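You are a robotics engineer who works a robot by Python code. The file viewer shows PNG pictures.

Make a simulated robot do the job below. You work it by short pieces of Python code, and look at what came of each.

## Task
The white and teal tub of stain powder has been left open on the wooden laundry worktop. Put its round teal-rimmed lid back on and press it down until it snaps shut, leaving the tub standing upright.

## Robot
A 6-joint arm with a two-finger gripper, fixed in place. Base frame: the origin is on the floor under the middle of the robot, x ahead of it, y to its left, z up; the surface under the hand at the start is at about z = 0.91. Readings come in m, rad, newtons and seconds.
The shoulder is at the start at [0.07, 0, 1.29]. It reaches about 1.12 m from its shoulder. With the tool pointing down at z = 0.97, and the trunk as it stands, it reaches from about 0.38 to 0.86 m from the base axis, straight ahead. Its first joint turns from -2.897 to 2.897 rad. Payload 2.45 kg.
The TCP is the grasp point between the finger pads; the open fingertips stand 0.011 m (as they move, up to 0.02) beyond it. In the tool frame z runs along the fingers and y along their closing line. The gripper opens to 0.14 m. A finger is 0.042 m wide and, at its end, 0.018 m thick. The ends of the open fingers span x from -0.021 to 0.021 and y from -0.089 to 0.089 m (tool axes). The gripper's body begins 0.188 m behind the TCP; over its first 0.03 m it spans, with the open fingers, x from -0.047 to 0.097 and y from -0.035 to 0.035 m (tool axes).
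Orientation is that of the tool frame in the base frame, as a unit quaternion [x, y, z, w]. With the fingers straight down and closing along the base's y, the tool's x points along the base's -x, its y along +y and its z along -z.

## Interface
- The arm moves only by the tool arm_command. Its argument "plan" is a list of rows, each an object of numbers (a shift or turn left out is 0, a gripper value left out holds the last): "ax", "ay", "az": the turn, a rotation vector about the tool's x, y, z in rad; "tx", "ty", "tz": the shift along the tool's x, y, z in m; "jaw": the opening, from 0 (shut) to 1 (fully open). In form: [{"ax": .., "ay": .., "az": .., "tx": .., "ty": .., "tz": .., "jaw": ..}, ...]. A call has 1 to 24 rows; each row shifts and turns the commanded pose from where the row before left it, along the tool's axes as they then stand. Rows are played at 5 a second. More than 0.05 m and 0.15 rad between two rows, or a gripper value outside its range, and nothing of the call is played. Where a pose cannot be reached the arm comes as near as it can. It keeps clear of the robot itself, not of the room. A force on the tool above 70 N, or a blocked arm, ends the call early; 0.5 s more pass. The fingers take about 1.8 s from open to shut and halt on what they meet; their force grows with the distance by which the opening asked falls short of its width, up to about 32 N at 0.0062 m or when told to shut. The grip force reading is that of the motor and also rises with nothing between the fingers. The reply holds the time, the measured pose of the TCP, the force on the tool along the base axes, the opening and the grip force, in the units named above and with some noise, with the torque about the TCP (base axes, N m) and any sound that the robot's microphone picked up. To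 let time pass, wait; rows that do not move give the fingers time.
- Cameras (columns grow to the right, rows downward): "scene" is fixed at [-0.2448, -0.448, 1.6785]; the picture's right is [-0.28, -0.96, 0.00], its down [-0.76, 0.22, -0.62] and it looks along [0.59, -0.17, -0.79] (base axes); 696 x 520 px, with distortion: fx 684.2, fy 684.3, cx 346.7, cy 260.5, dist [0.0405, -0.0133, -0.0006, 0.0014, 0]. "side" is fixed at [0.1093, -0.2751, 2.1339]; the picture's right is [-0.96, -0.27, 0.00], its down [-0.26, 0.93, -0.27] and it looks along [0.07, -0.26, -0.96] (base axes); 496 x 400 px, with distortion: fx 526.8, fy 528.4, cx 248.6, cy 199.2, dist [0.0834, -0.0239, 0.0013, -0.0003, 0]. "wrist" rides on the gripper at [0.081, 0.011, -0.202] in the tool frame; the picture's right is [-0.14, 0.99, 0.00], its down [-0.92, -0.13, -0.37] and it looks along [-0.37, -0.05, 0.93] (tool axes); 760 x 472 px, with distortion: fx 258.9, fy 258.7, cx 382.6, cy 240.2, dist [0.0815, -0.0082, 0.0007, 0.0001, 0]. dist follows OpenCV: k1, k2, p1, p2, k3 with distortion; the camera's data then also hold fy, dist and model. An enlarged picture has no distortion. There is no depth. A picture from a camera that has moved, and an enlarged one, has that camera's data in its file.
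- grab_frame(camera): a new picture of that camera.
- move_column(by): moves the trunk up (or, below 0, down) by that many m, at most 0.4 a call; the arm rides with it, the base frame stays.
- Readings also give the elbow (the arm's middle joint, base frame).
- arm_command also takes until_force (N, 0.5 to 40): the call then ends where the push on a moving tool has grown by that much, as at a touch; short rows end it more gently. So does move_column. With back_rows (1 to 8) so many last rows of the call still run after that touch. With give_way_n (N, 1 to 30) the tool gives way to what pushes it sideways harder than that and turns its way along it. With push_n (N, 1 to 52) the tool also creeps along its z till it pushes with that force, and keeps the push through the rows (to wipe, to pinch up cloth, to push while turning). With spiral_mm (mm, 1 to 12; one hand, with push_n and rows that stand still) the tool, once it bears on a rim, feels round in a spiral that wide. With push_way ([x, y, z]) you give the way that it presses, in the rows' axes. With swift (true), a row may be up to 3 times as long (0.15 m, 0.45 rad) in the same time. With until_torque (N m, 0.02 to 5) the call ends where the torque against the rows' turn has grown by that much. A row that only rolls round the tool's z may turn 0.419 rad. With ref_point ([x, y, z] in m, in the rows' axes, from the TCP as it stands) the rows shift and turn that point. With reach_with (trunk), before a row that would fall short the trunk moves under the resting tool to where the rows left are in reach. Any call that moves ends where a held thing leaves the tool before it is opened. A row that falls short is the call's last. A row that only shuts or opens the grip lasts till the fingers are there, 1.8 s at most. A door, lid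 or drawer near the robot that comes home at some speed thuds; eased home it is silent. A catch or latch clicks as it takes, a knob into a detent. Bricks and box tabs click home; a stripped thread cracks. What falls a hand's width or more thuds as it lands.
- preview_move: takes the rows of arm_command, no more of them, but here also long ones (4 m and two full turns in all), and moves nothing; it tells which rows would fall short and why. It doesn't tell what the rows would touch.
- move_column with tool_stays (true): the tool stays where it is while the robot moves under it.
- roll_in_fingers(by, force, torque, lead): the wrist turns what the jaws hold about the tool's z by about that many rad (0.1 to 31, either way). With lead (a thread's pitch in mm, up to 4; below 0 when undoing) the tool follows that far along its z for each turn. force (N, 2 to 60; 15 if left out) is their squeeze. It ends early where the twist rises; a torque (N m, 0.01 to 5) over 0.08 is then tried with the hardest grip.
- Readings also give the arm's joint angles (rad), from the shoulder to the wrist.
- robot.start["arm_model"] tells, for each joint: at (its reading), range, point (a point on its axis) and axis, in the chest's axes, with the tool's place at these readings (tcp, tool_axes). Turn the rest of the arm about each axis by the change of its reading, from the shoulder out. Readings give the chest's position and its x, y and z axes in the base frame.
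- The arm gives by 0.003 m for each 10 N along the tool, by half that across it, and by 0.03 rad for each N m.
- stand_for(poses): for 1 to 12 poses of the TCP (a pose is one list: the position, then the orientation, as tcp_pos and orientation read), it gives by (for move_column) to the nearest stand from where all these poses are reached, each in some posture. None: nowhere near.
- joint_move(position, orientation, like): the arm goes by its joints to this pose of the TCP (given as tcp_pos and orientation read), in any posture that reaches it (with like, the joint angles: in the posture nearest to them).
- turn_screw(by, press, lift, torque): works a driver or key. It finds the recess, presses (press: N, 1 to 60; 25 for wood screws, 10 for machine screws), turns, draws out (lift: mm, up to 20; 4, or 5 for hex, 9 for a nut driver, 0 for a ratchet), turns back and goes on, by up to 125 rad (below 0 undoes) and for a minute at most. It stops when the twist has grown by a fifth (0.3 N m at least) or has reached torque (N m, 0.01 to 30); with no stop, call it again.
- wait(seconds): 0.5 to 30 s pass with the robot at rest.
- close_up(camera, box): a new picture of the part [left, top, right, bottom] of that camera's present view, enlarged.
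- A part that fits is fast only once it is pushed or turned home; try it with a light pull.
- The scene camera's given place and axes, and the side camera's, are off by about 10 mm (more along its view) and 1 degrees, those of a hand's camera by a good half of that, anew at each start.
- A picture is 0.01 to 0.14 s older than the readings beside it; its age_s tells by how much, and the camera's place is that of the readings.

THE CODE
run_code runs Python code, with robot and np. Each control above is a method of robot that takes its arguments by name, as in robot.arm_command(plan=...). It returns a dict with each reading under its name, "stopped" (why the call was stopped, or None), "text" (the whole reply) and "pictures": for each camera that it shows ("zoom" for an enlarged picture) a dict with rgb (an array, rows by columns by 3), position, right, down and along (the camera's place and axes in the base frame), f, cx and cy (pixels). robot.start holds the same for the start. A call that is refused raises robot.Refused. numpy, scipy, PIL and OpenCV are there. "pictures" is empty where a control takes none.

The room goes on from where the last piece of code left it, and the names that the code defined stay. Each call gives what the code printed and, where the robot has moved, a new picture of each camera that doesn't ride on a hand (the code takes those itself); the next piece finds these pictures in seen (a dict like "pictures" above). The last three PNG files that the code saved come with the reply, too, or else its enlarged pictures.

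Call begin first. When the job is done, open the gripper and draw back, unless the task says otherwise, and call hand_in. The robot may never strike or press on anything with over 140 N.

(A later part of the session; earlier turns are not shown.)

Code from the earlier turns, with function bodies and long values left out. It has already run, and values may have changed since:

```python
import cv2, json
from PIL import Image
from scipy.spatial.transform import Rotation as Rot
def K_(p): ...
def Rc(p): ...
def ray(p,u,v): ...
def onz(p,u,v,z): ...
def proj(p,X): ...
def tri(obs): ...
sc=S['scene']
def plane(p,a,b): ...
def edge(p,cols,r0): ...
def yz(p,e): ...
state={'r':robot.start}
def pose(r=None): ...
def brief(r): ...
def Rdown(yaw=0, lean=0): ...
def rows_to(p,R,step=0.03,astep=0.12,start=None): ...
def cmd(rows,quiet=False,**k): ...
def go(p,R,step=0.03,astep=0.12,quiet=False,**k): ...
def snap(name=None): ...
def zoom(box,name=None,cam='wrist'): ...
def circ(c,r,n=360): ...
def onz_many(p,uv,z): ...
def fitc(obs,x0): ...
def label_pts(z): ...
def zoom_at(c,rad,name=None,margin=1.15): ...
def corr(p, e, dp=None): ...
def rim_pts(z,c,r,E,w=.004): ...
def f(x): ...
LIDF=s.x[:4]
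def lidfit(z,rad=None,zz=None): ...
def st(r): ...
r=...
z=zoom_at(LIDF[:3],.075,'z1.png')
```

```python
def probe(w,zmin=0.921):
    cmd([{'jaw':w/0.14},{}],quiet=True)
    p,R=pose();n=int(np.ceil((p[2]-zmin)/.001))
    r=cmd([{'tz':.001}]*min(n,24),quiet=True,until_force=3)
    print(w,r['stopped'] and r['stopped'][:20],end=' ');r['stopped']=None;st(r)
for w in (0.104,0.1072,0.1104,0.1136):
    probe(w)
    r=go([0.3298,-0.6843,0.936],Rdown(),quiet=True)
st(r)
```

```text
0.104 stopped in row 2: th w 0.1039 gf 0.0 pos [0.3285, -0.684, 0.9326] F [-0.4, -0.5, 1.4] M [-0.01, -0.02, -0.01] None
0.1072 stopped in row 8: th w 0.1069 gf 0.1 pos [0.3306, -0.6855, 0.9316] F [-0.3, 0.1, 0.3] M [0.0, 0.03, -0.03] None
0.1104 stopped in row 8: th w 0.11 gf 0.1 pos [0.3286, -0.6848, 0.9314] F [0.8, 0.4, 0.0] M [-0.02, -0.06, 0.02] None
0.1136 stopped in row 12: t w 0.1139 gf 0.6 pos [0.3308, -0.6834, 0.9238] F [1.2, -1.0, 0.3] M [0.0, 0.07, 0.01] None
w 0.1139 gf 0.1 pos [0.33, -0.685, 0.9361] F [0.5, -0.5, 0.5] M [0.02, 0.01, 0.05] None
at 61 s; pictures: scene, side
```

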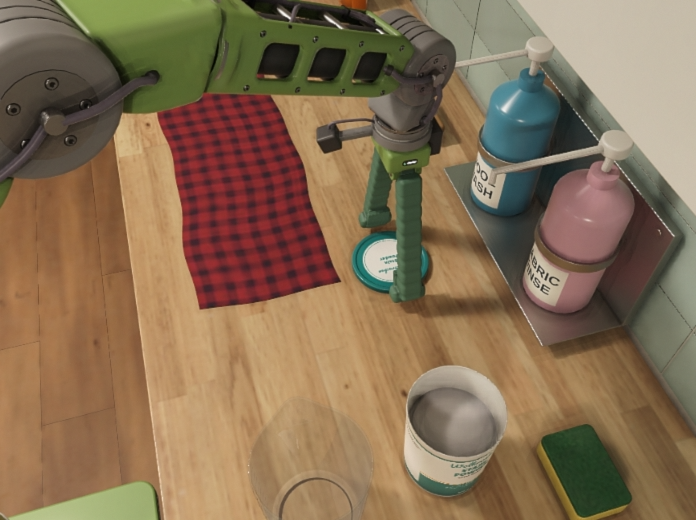

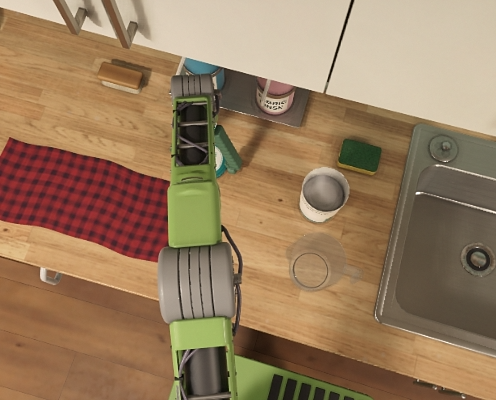

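```python
cmd([{'jaw':.118/0.14},{}],quiet=True)
probe(.118,0.919)
z=zoom_at(LIDF[:3],.075);print(lidfit(z))
for w in (0.1145,0.1113):
    r=cmd([{'jaw':w/0.14},{},{}],quiet=True);print(w,end=' ');st(r)
for i in range(2):
    r=robot.wait(seconds=1);state['r']=r;st(r)
z=zoom_at(LIDF[:3],.075,'z1.png');print(lidfit(z))
zoom([360,205,410,255],'z2.png',cam='scene');
```

```text
0.118 stopped in row 16: t w 0.1177 gf 0.1 pos [0.3297, -0.6838, 0.9243] F [0.3, 0.7, 1.1] M [0.0, 0.1, -0.03] None
(array([ 0.33002444, -0.68387268,  0.91879769]), np.float64(0.09986143713862736))
0.1145 w 0.1116 gf 0.1 pos [0.3298, -0.6837, 0.9246] F [0.0, 0.09, 0.81] M [-0.02, 0.01, -0.03] None
0.1113 w 0.1107 gf 0.3 pos [0.3298, -0.6837, 0.9247] F [-0.22, 0.01, 2.59] M [-0.03, -0.03, 0.0] None
w 0.1107 gf 0.5 pos [0.3298, -0.6837, 0.9246] F [0.1, -0.23, 2.77] M [0.03, -0.07, 0.0] None
w 0.1107 gf 0.0 pos [0.3298, -0.6837, 0.9246] F [0.2, -0.14, 2.59] M [-0.02, -0.03, 0.0] None
(array([ 0.33014285, -0.68458663,  0.91781457]), np.float64(0.09121674073471145))
at 71 s; pictures: scene, side, z1.png, z2.png
```

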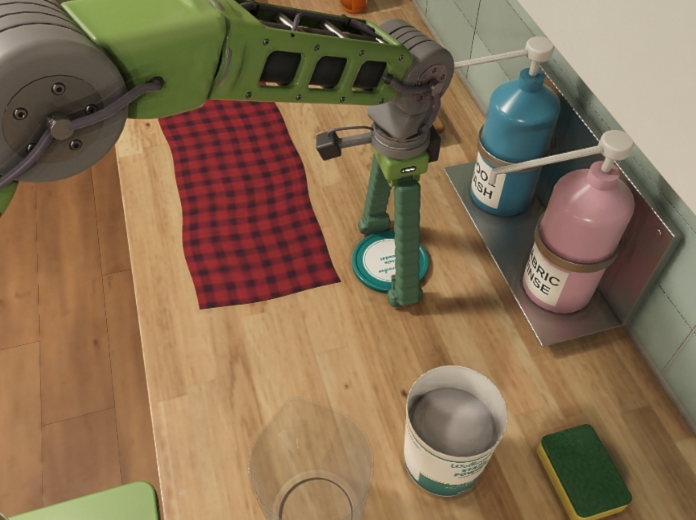

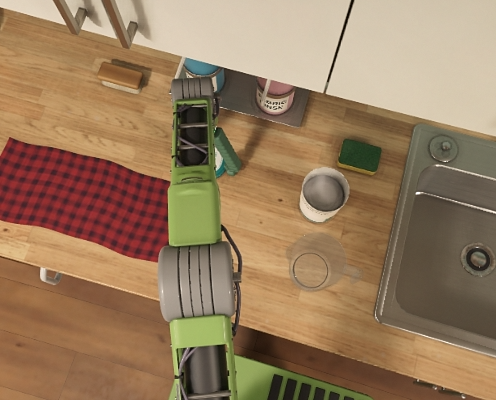

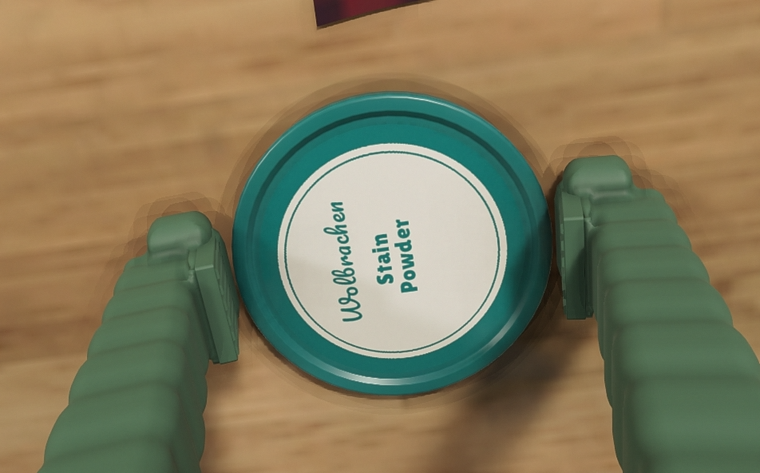

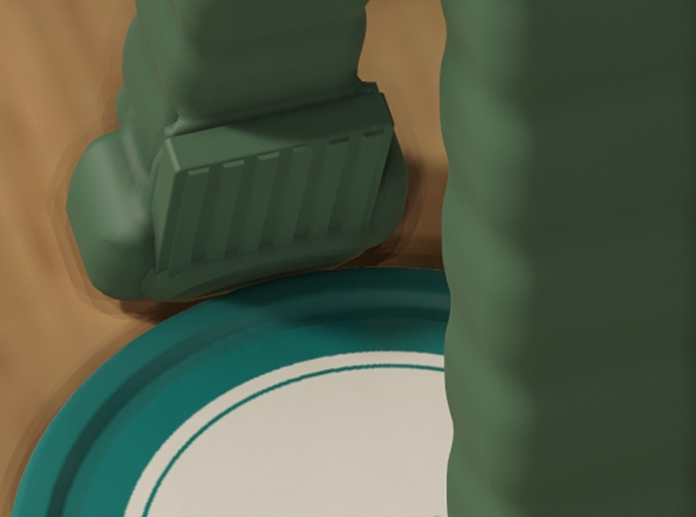

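```python
for w in (0.1075,):
    r=cmd([{'jaw':w/0.14},{},{}],quiet=True);print(w,end=' ');st(r)
r=robot.wait(seconds=1);state['r']=r;st(r)
z=zoom_at(LIDF[:3],.075,'z1.png');print(lidfit(z))
zoom([360,205,410,255],'z2.png',cam='scene');
```

```text
0.1075 w 0.1061 gf 0.7 pos [0.3292, -0.6841, 0.9302] F [-0.66, 0.17, 6.89] M [0.0, -0.24, 0.02] None
w 0.1061 gf 0.6 pos [0.3298, -0.6838, 0.9319] F [-1.75, 1.65, 13.53] M [0.0, -0.15, 0.01] None
(array([ 0.33016374, -0.6839628 ,  0.91863784]), np.float64(0.09676433830955712))
at 74 s; pictures: scene, side, z1.png, z2.png
```

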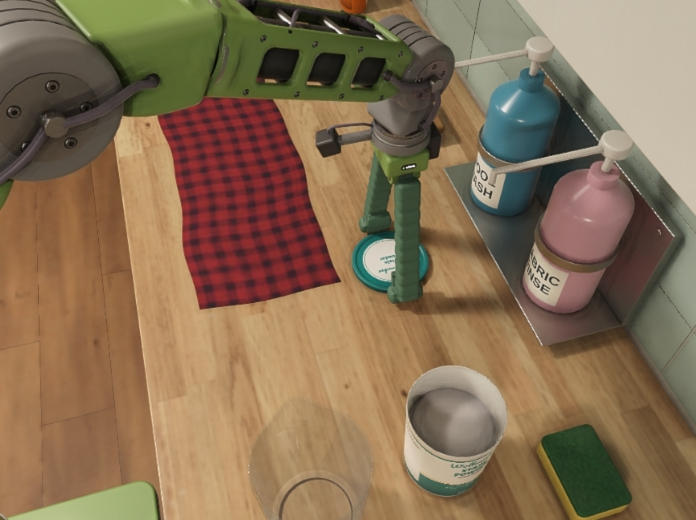

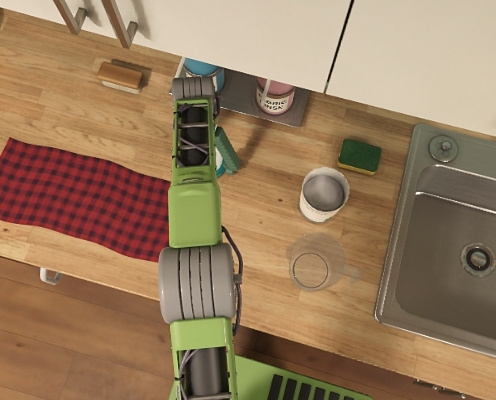

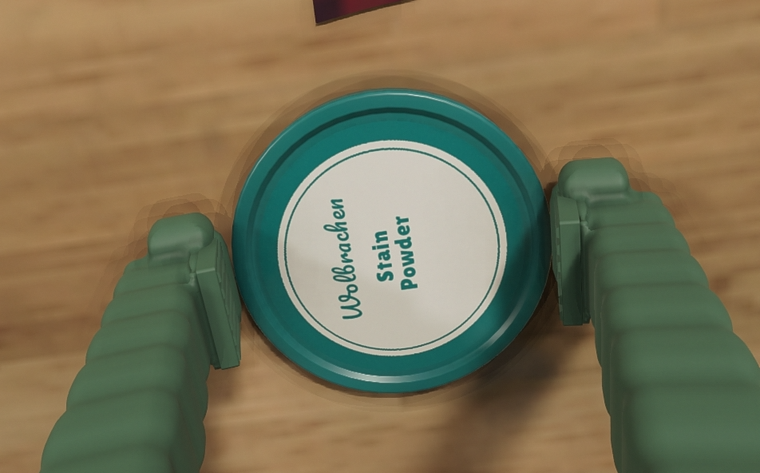

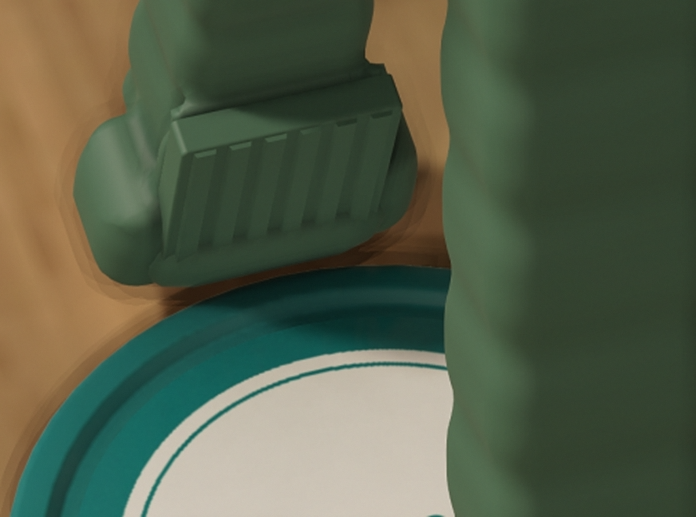

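```python
def reset(zt=0.9252,R=None,xy=(0.3300,-0.6840)):
    R=R or Rdown()
    cmd([{'jaw':.120/0.14},{}],quiet=True)
    for i in range(3):
        r=go([xy[0],xy[1],zt],R,step=.004,quiet=True)
        if np.abs(pose()[0]-[xy[0],xy[1],zt]).max()<.0007: break
    print('  reset',end=' ');st(r)
for w in (0.1100,0.1090,0.1080):
    reset()
    r=cmd([{'jaw':w/0.14},{},{}],quiet=True);print(w,end=' ');st(r)
    r=robot.wait(seconds=1);state['r']=r;st(r)
    if r['gripper_force']>3: break
z=zoom_at(LIDF[:3],.075,'z1.png');print(lidfit(z))
zoom([360,205,410,255],'z2.png',cam='scene');
```

```text
reset w 0.1195 gf 0.1 pos [0.3307, -0.6826, 0.924] F [2.9, 5.3, 10.3] M [0.01, 0.03, 0.05] None
0.11 w 0.1103 gf 1.9 pos [0.3311, -0.6853, 0.9257] F [1.9, 4.61, 12.21] M [-0.02, 0.02, -0.04] None
w 0.1103 gf 1.4 pos [0.3311, -0.6853, 0.9257] F [1.73, 2.36, 12.48] M [0.01, 0.05, -0.04] None
  reset w 0.1201 gf 0.2 pos [0.3309, -0.6848, 0.9233] F [0.2, -5.1, 6.9] M [-0.13, 0.4, 0.34] None
0.109 w 0.1093 gf 1.0 pos [0.3296, -0.6813, 0.9271] F [-0.94, -2.55, 8.67] M [-0.08, 0.16, 0.08] None
w 0.1093 gf 1.3 pos [0.3296, -0.6812, 0.927] F [-0.56, -1.2, 10.39] M [-0.07, 0.14, 0.06] None
  reset w 0.12 gf 0.4 pos [0.3299, -0.6835, 0.9245] F [0.5, 3.0, 6.1] M [0.01, -0.02, 0.08] None
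0.108 w 0.0995 gf 2.6 pos [0.3301, -0.6863, 0.9338] F [0.3, 1.82, 10.62] M [-0.07, 0.18, -0.04] None
w 0.1094 gf 4.5 pos [0.3254, -0.686, 0.9292] F [-5.79, -0.21, 14.95] M [-0.05, 0.76, -0.03] None
(array([ 0.31691939, -0.64369882,  1.1292022 ]), np.float64(4.188868732490097e-14))
at 91 s; pictures: scene, side, z1.png, z2.png
```

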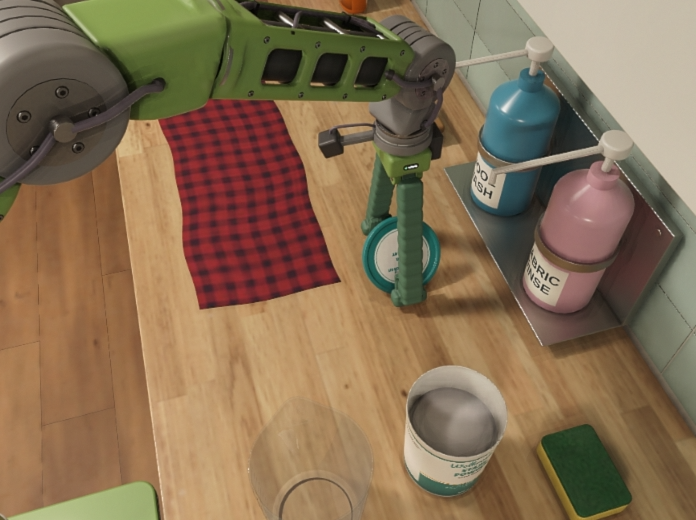

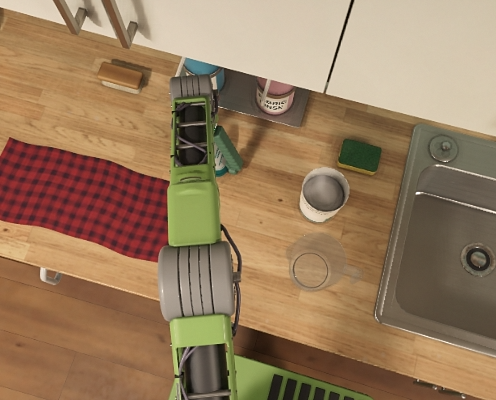

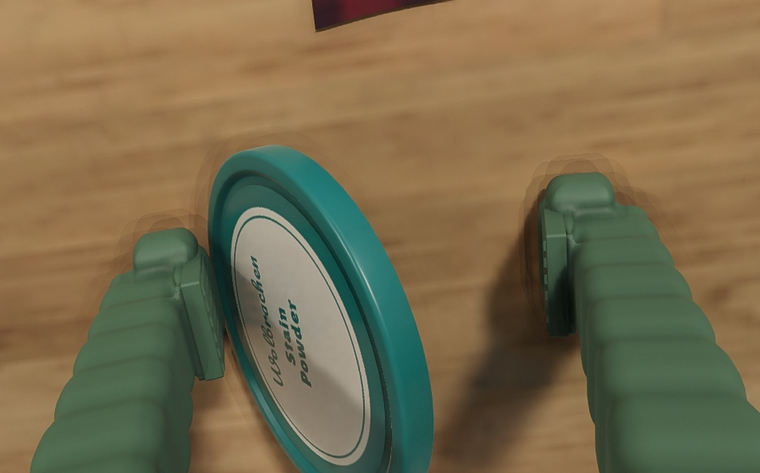

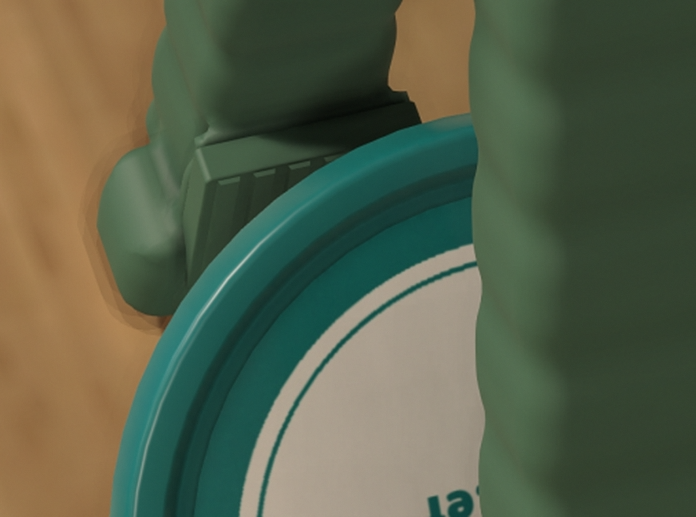

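```python
z=zoom([290,180,510,350],'z0.png')
zoom([335,200,465,320],'z1.png',cam='scene');zoom([180,110,260,190],'z2.png',cam='side');
```

```text
at 91 s; pictures: z0.png, z1.png, z2.png
```

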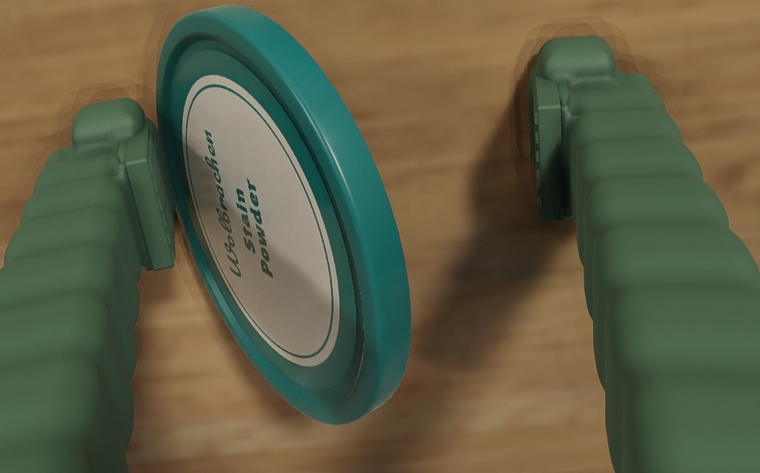

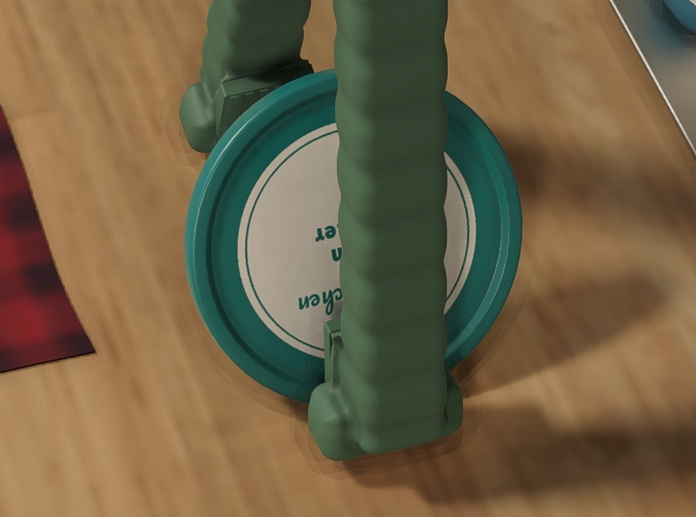

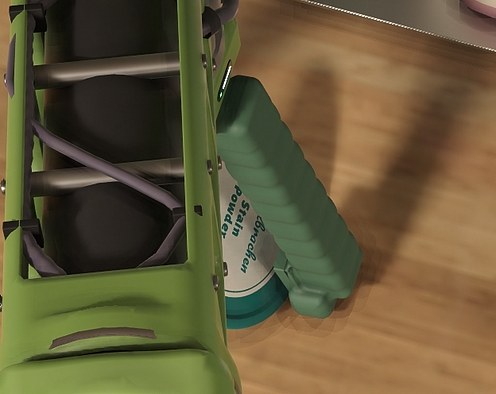

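```python
r=robot.wait(seconds=2);state['r']=r;st(r)
ims=[]
for i in range(4):
    r=cmd([{'ty':.0004,'tz':-.0008}]*4+[{},{}],quiet=True);st(r)
    ims.append(cv2.resize(zoom([290,180,510,350])['rgb'],(570,354)))
Image.fromarray(np.vstack([np.hstack(ims[:2]),np.hstack(ims[2:])])).save('z1.png')
```

```text
w 0.1083 gf 0.1 pos [0.3284, -0.6854, 0.9246] F [-6.22, -0.59, 11.13] M [-0.01, 0.28, -0.01] None
w 0.1077 gf 0.1 pos [0.3284, -0.6853, 0.9246] F [-0.6, 1.0, 1.5] M [0.01, 0.03, 0.01] stopped in row 2: the held thing left the tool; the commanded pose is now the measured one
w 0.1077 gf 0.1 pos [0.33, -0.6857, 0.9284] F [0.22, -0.29, -0.29] M [-0.01, 0.01, -0.01] None
w 0.1077 gf 0.0 pos [0.332, -0.6874, 0.9314] F [-0.26, 0.34, 0.42] M [0.0, 0.02, -0.01] None
w 0.1077 gf 0.1 pos [0.3343, -0.6862, 0.9336] F [-0.35, 0.02, -0.17] M [-0.01, -0.01, -0.01] None
at 98 s; pictures: scene, side, z1.png
```

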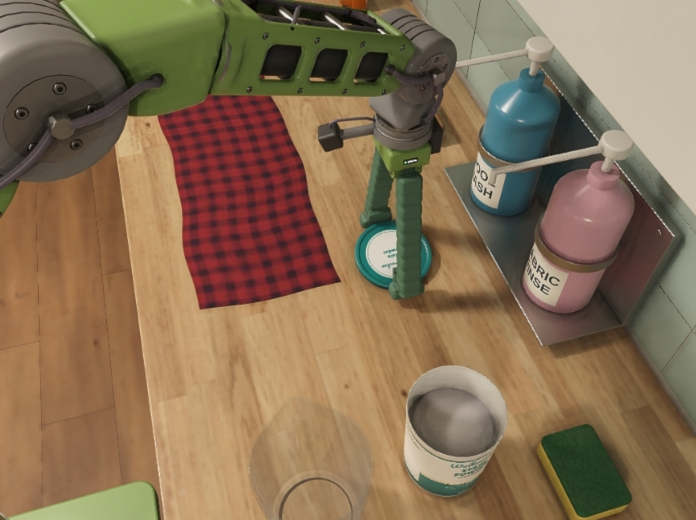

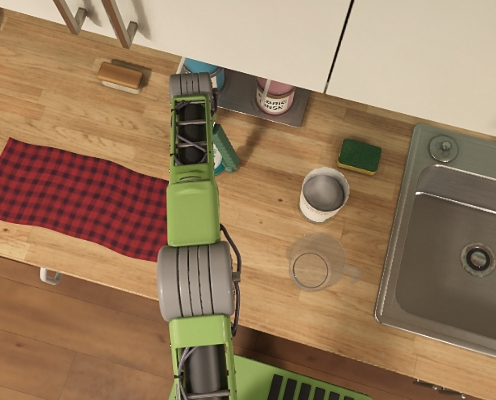

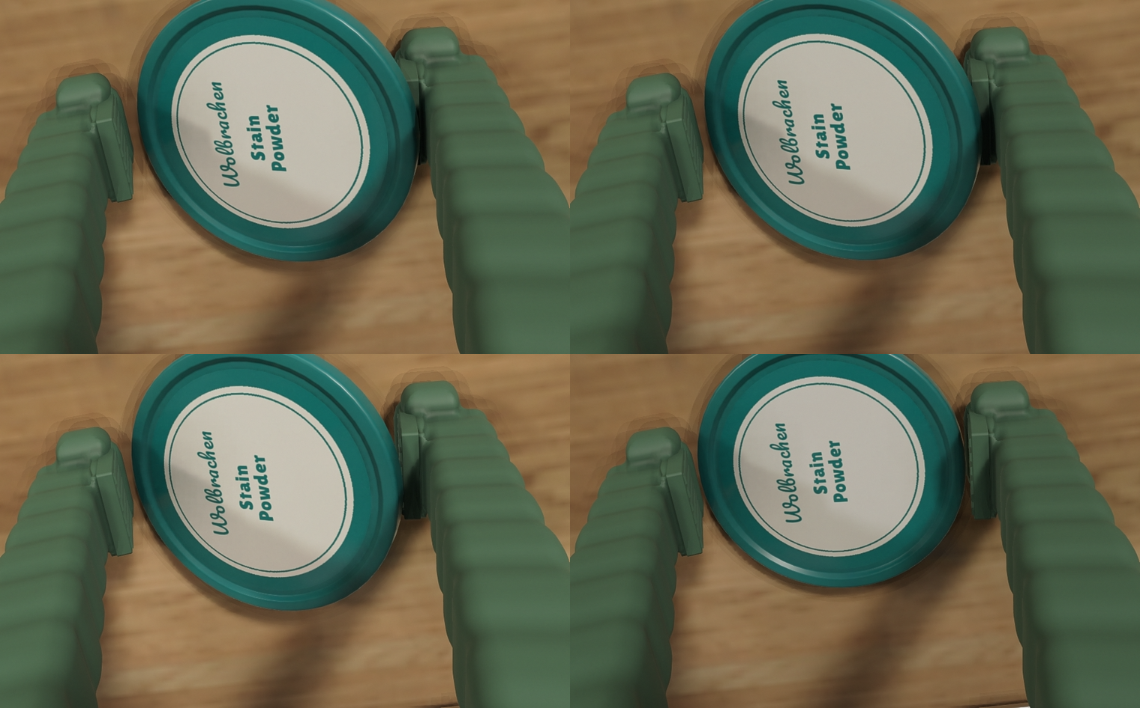

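```python
r=go([0.333,-0.68,0.96],Rdown(),step=.01)
z=zoom_at(LIDF[:3],.075,'z0.png');print(lidfit(z));LIDP=lidfit(z)[0]
r=go([0.33,-0.60,1.0],Rdown(),quiet=True)
Rv=Rot.from_rotvec([0,np.radians(35),0])*Rdown(np.radians(90))
print(Rv.as_matrix().round(2))
rows=rows_to([0.22,-0.48,1.13],Rv,astep=.14);pv=robot.preview_move(plan=rows)['text'];print(pv)
if 'every row' in pv:
    r=go([0.22,-0.48,1.13],Rv,astep=.14)
    p,R=pose()
    for nm,sg in (('z1.png',1),('z2.png',-1)):
        u=proj(sc,p+R.apply([0,sg*.058,-.008]))[0]
        zoom([u[0]-50,u[1]-38,u[0]+50,u[1]+38],nm,cam='scene')
```

```text
t 98.9 stop None pos [0.3325, -0.6816, 0.9606] q [0.707, 0.707, 0.0, 0.001] F [-1.3, 0.8, -0.2] M [0.01, 0.01, 0.02] w 0.1077 gf 0.0 elbow [0.2014, -0.3385, 1.4025]
(array([ 0.33414672, -0.68883623,  0.91908585]), np.float64(0.10150309537615712))
[[-0.82  0.   -0.57]
 [ 0.    1.    0.  ]
 [ 0.57 -0.   -0.82]]
every row is in reach
t 102.9 stop None pos [0.2196, -0.4821, 1.1305] q [-0.002, 0.953, 0.002, -0.302] F [-0.5, 0.9, 0.2] M [0.02, 0.01, -0.02] w 0.1077 gf 0.1 elbow [0.2006, -0.1888, 1.5448]
at 103 s; pictures: scene, side, z0.png, z1.png, z2.png
```

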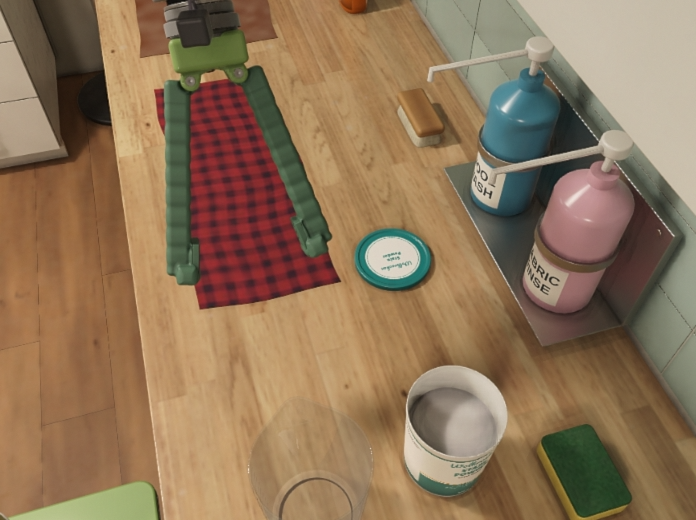

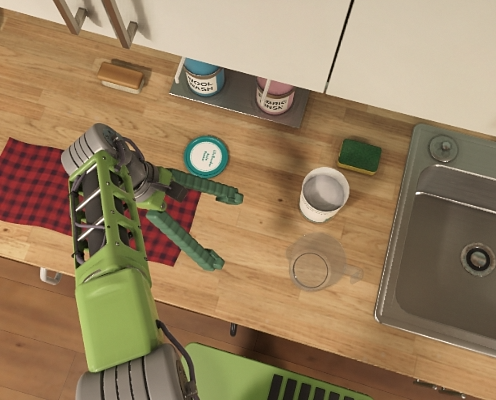

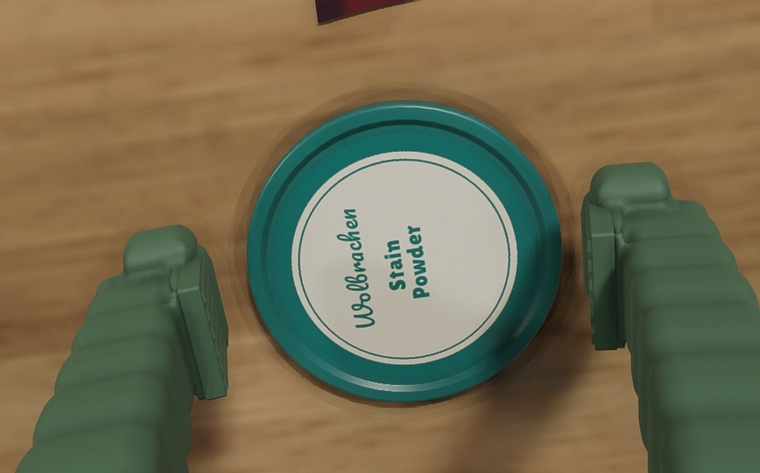

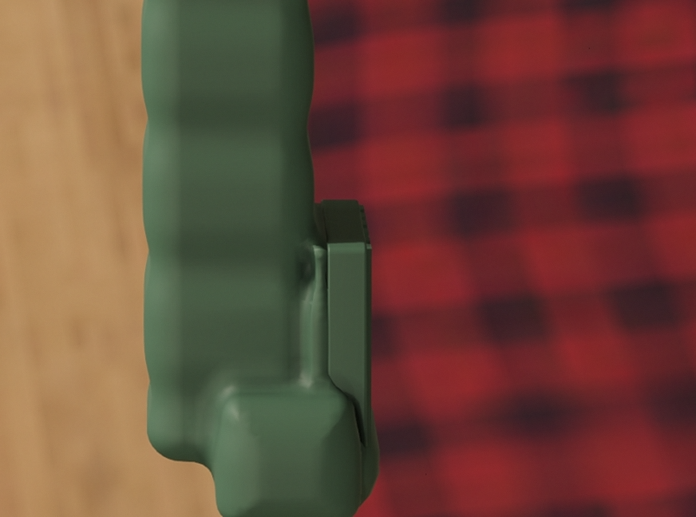

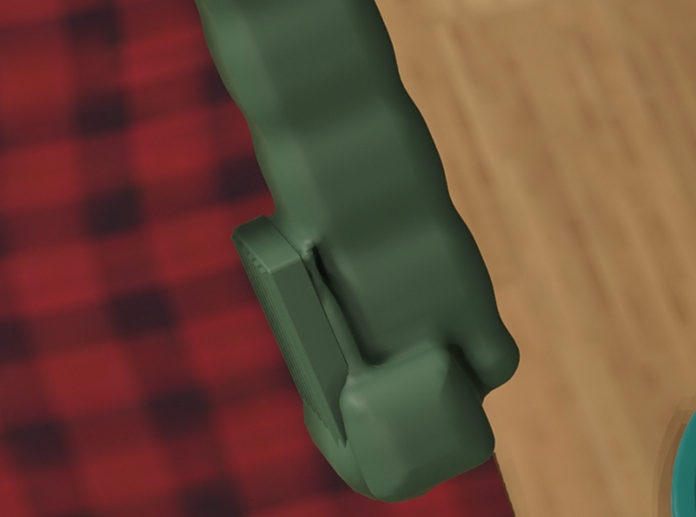

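```python
def settle(p,R,tol=.0006,n=4):
    for i in range(n):
        r=go(p,R,step=.01,quiet=True)
        if np.abs(pose()[0]-p).max()<tol and (pose()[1].inv()*R).magnitude()<.004: break
    return r
def tilt(): return np.round((pose()[1]*Rdown().inv()).as_rotvec(),4)
r=go([0.33,-0.60,1.0],Rdown(),astep=.14,quiet=True)
cmd([{'jaw':.120/0.14}],quiet=True)
r=go([0.334,-0.65,0.96],Rdown(),quiet=True)
r=settle(np.array([0.3341,-0.6888,0.938]),Rdown());st(r);print(tilt())
z=zoom_at(LIDP,.075);LIDP=lidfit(z)[0];print(LIDP)
r=settle(np.array([LIDP[0],LIDP[1],0.930]),Rdown());st(r);print(tilt())
r=cmd([{'tz':.001}]*10,quiet=True,until_force=2);st(r);print(tilt())
z=zoom_at(LIDP,.075);print(lidfit(z))
r=cmd([{'jaw':.1100/0.14},{},{}],quiet=True);st(r);print(tilt())
r=robot.wait(seconds=.5);state['r']=r;st(r)
z=zoom_at(LIDP,.075,'z1.png');print(lidfit(z))
```

```text
w 0.1202 gf 0.0 pos [0.3341, -0.6888, 0.9391] F [-0.3, -0.1, -0.6] M [-0.01, 0.0, -0.04] None
[ 0.0042 -0.0042  0.    ]
[ 0.33305582 -0.68986539  0.91859877]
w 0.1202 gf 0.2 pos [0.3319, -0.6906, 0.9323] F [0.2, -0.8, 0.5] M [-0.01, -0.02, 0.01] None
[-0.0057 -0.0028  0.0085]
w 0.1202 gf 0.0 pos [0.3333, -0.6898, 0.924] F [0.2, 0.0, 1.0] M [0.01, 0.0, 0.0] stopped in row 10: the force on the tool changed by as much as was asked; the commanded pose now lies on the row's line, as far along as the tool got
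[-0.0057 -0.0028  0.0085]
(array([ 0.33394517, -0.6886418 ,  0.9186098 ]), np.float64(0.098501345788675))
w 0.1101 gf 0.0 pos [0.3343, -0.691, 0.9264] F [-0.88, 0.22, 2.46] M [0.0, -0.07, -0.03] None
[-0.0057 -0.0028  0.0085]
w 0.1101 gf 0.0 pos [0.3343, -0.691, 0.9263] F [-0.8, 0.36, 3.86] M [0.01, 0.02, 0.02] None
(array([ 0.33407768, -0.68928684,  0.91802045]), np.float64(0.09976206007279911))
at 117 s; pictures: scene, side, z1.png
```

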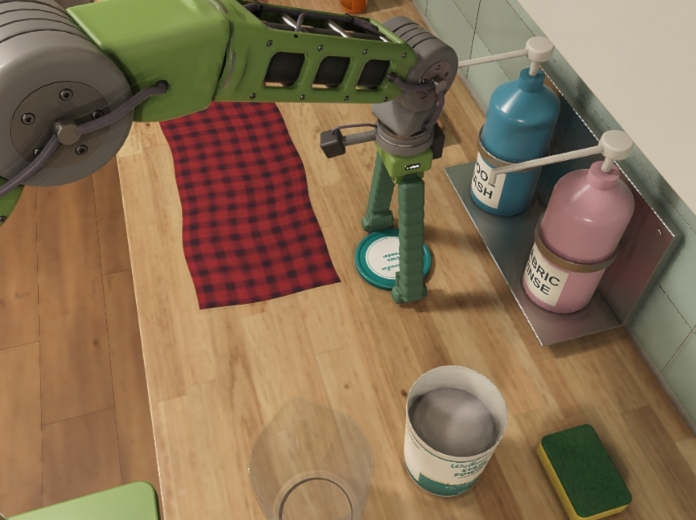

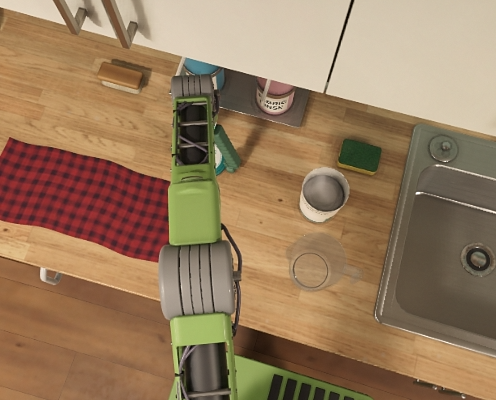

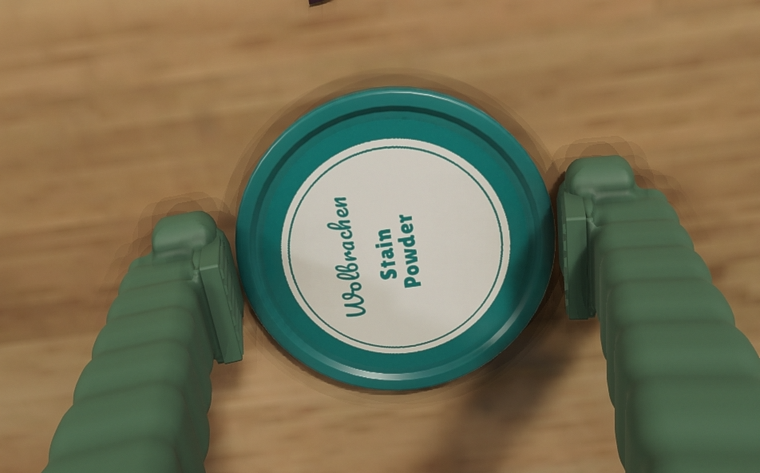

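```python
for i in range(3):
    r=cmd([{'tz':-.001}]*2,quiet=True);st(r)
    z=zoom_at(LIDP,.075);print(lidfit(z))
Image.fromarray(z['rgb']).save('z1.png')
```

```text
w 0.1101 gf 0.1 pos [0.3342, -0.6909, 0.9265] F [0.3, 0.5, 0.3] M [-0.01, -0.01, 0.01] None
(array([ 0.33414819, -0.68915764,  0.91816282]), np.float64(0.09834243982033146))
w 0.1101 gf 0.0 pos [0.3331, -0.6891, 0.928] F [0.5, -0.5, 0.6] M [0.01, 0.01, 0.01] None
(array([ 0.33266603, -0.68878866,  0.9190458 ]), np.float64(0.1056030656716714))
w 0.1101 gf 0.0 pos [0.3329, -0.6912, 0.9301] F [-0.2, 0.2, 0.0] M [0.03, -0.02, -0.02] None
(array([ 0.33267716, -0.68971271,  0.91867573]), np.float64(0.09914885595117108))
at 119 s; pictures: scene, side, z1.png
```

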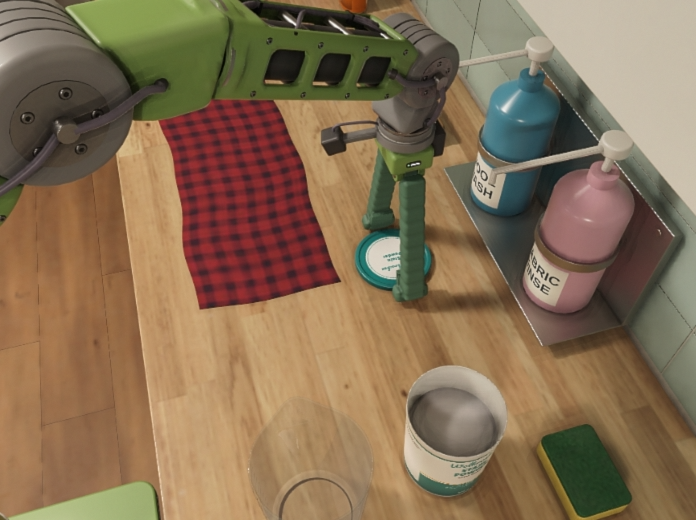

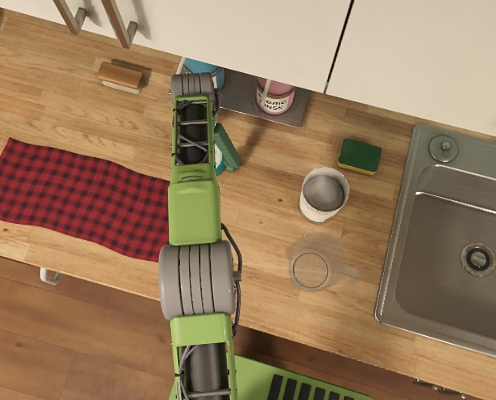

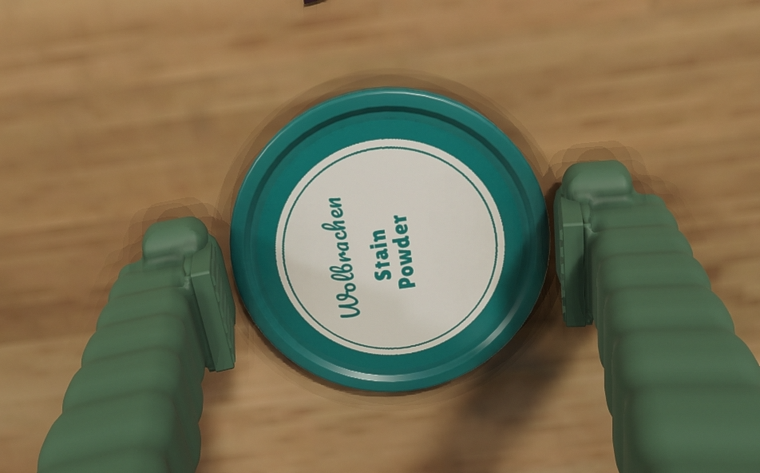

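```python
def lidtool():
    z=zoom_at(LIDP,.075);c=lidfit(z)[0];p,R=pose();return R.inv().apply(c-p),c
cmd([{'jaw':.118/0.14}],quiet=True)
for zt in (0.9255,0.9275,0.9295,0.9315):
    c=lidtool()[1]
    r=go([c[0],c[1],zt],Rdown(),step=.004,quiet=True)
    out=[]
    for d in (.007,-.014):
        r=cmd([{'ty':d/7}]*7,quiet=True,until_force=4)
        t,c=lidtool();out.append(t[1])
        print('  z',r['tcp_pos'],'w',r['gripper_width'],'lid in tool',t.round(4),'lid',c.round(4),'F',r['contact_force'],bool(r['stopped']))
    print(zt,'D_eff',round(r['gripper_width']-(out[1]-out[0]),4))
    r=cmd([{'ty':.001}]*4,quiet=True)
```

```text
z [0.3384, -0.6889, 0.9263] w 0.1184 lid in tool [-0.0009 -0.0019  0.0076] lid [ 0.3365 -0.6897  0.9187] F [0.2, 0.0, 0.7] False
  z [0.3248, -0.6888, 0.9256] w 0.1179 lid in tool [-0.0009 -0.0034  0.0064] lid [ 0.3214 -0.6896  0.9192] F [0.8, 0.9, 1.6] False
0.9255 D_eff 0.1194
  z [0.334, -0.6911, 0.9282] w 0.1186 lid in tool [-0.0015 -0.0049  0.008 ] lid [ 0.3291 -0.6926  0.9202] F [-0.2, -0.6, 2.4] False
  z [0.3182, -0.6925, 0.9274] w 0.118 lid in tool [-0.0011 -0.0032 -0.    ] lid [ 0.315  -0.6936  0.9274] F [0.9, -0.3, 2.7] False
0.9275 D_eff 0.1162
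  z [0.3264, -0.6914, 0.9284] w 0.1184 lid in tool [-0.0021 -0.0045  0.0087] lid [ 0.3219 -0.6935  0.9197] F [-0.5, -0.2, 3.2] False
  z [0.3138, -0.6923, 0.9281] w 0.1178 lid in tool [-0.001  -0.0028  0.0097] lid [ 0.3111 -0.6933  0.9184] F [0.4, -1.0, 0.0] False
0.9295 D_eff 0.1161
  z [0.3187, -0.6933, 0.9297] w 0.1178 lid in tool [-0.     -0.0054  0.0111] lid [ 0.3134 -0.6933  0.9186] F [-0.6, 0.2, 0.8] False
  z [0.3041, -0.6933, 0.9312] w 0.1178 lid in tool [-0.0009  0.0066  0.0126] lid [ 0.3107 -0.6941  0.9186] F [-0.1, -0.6, 1.5] False
0.9315 D_eff 0.1059
at 142 s; pictures: scene, side, 231_zoom.png, 235_zoom.png, 238_zoom.png
```

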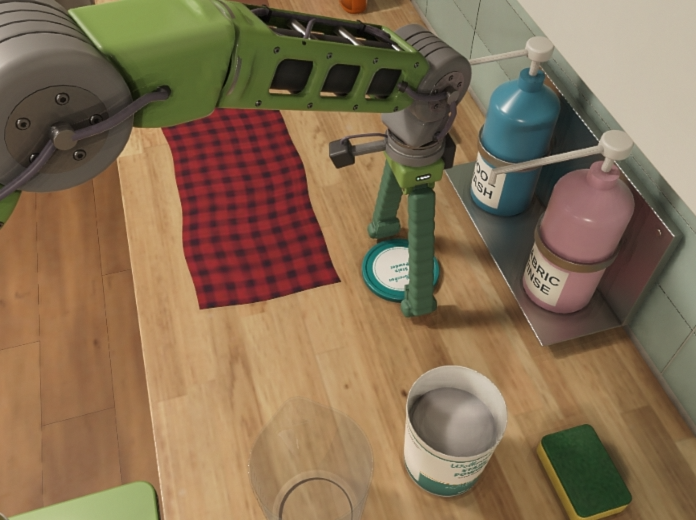

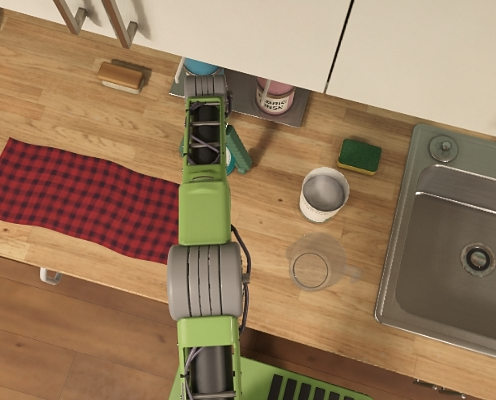

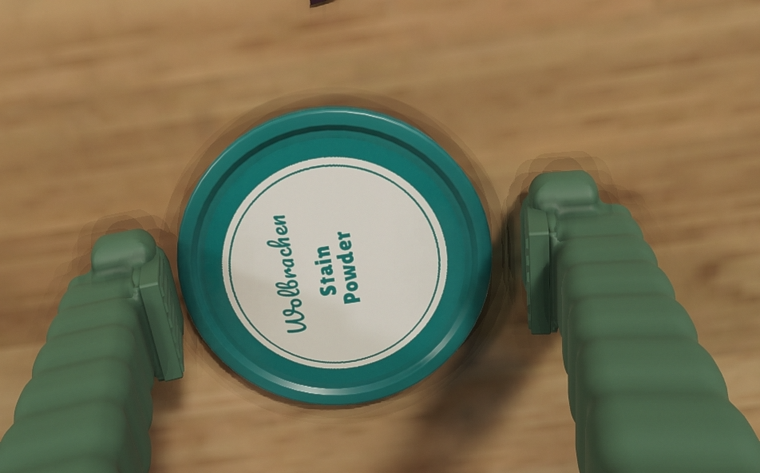

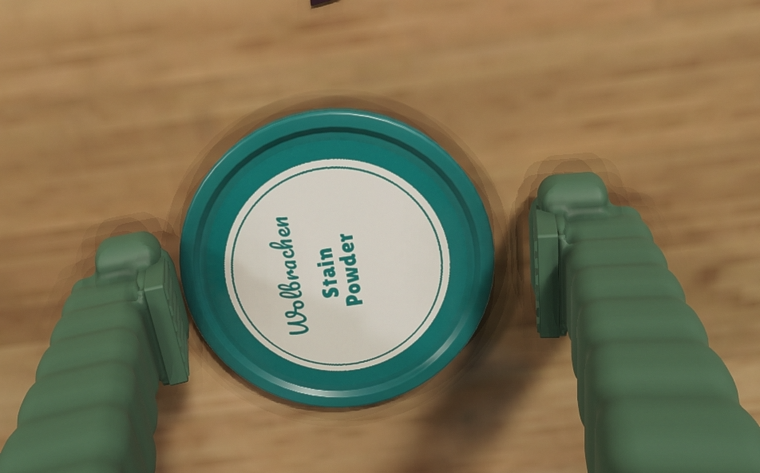

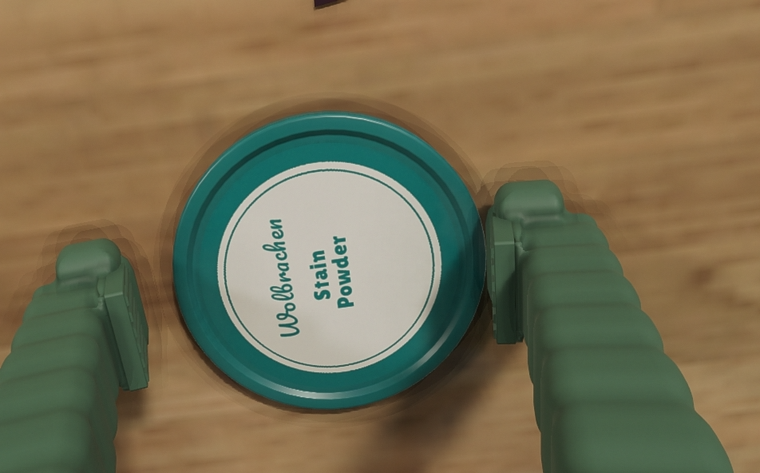

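```python
import glob,os
r=go([0.308,-0.693,0.95],Rdown(),step=.005)
LIDP=lidtool()[1];print(LIDP)
fs=sorted(glob.glob('*_zoom.png'),key=os.path.getmtime);print(fs[-14:])
sel=fs[-12:-3]
ims=[cv2.resize(np.array(Image.open(f).convert('RGB')),(570,354)) for f in sel]
Image.fromarray(np.vstack([np.hstack(ims[i:i+3]) for i in (0,3,6)])).save('z1.png')
```

```text
t 142.8 stop None pos [0.3085, -0.6934, 0.9481] q [0.708, 0.706, -0.002, -0.002] F [-0.5, 0.2, 0.6] M [-0.03, -0.01, -0.06] w 0.1178 gf 0.1 elbow [0.1887, -0.3491, 1.3915]
[ 0.31090201 -0.69285342  0.91819379]
[]
Traceback (most recent call last):
  File "code29", line 8, in <module>
    Image.fromarray(np.vstack([np.hstack(ims[i:i+3]) for i in (0,3,6)])).save('z1.png')
                               ~~~~~~~~~^^^^^^^^^^^^
ValueError: need at least one array to concatenate
at 143 s; pictures: scene, side, 243_zoom.png
```

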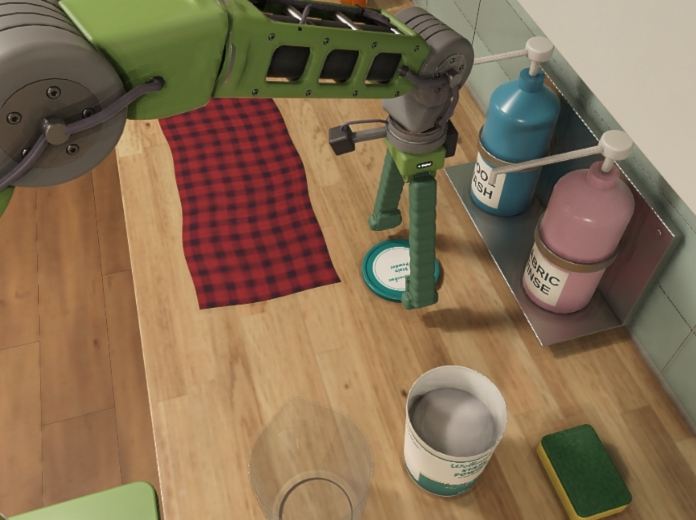

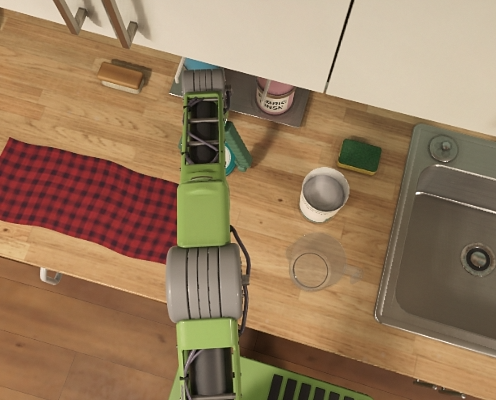

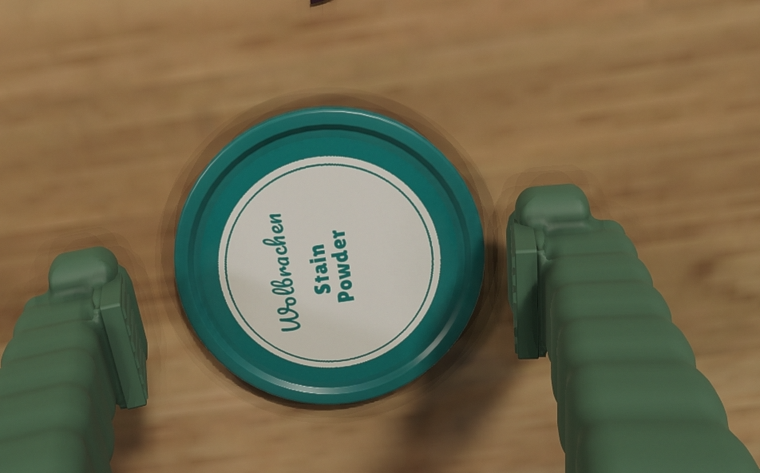

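```python
cmd([{'jaw':.126/0.14}],quiet=True)
prof=[]
for ov in (-.005,-.003,-.0015,0,.001,.002,.0035,.006,.010,.016):
    t,c=lidtool();LIDP=c
    x=c[0]+(.063-.055)+ov   # left finger overlaps the lid by ov
    r=go([x,c[1],0.939],Rdown(),step=.005,quiet=True)
    t0,_=lidtool()
    r=cmd([{'tz':.001}]*19,quiet=True,until_force=1.5)
    t,c=lidtool()
    o=lambda t:round((-t[1]+.055-r['gripper_width']/2)*1000,1)
    print('overlap before',o(t0),'after',o(t),'x',round(t[0]*1000,1),'z',r['tcp_pos'][2],'label below tcp',round(t[2]*1000,1),'F',r['contact_force'],'M',r['moment'],bool(r['stopped']))
    prof.append((o(t),t[2]))
    r=cmd([{'tz':-(0.939-r['tcp_pos'][2])/3}]*3,quiet=True)
print(c)
```

```text
overlap before -5.9 after -3.8 x -2.9 z 0.9233 label below tcp 5.2 F [-0.5, -0.9, -0.1] M [-0.05, 0.04, -0.01] True
overlap before -2.7 after -1.2 x -0.1 z 0.9238 label below tcp 5.2 F [0.0, 0.0, 0.0] M [-0.02, 0.0, -0.02] True
overlap before -2.2 after 0.1 x -1.7 z 0.9265 label below tcp 7.4 F [-0.3, -0.5, 0.9] M [0.0, 0.01, -0.02] True
overlap before 0.3 after 1.2 x -2.0 z 0.9285 label below tcp 9.4 F [-0.7, 0.6, 0.2] M [0.0, 0.02, 0.01] True
overlap before 0.1 after 2.0 x -0.7 z 0.9296 label below tcp 11.3 F [0.2, 0.3, 0.4] M [0.0, 0.03, -0.01] True
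overlap before 2.7 after 3.3 x 0.8 z 0.9302 label below tcp 10.7 F [0.0, 0.7, 0.9] M [-0.03, 0.02, -0.03] True
overlap before 3.4 after 5.0 x 1.7 z 0.9316 label below tcp 11.9 F [-0.3, 0.4, -0.8] M [-0.01, 0.0, 0.0] True
overlap before 6.4 after 5.1 x 1.7 z 0.9323 label below tcp 14.6 F [0.1, -0.3, 0.3] M [0.02, 0.04, 0.01] True
overlap before 11.0 after 11.2 x -1.8 z 0.9332 label below tcp 14.4 F [-0.4, 0.5, 0.3] M [0.01, 0.06, -0.01] True
overlap before 14.0 after 15.5 x 0.3 z 0.9319 label below tcp 13.8 F [0.4, -0.8, 1.3] M [0.02, -0.01, -0.01] True
[ 0.31097315 -0.69312988  0.91823416]
at 189 s; pictures: scene, side, 328_zoom.png, 331_zoom.png, 334_zoom.png
```

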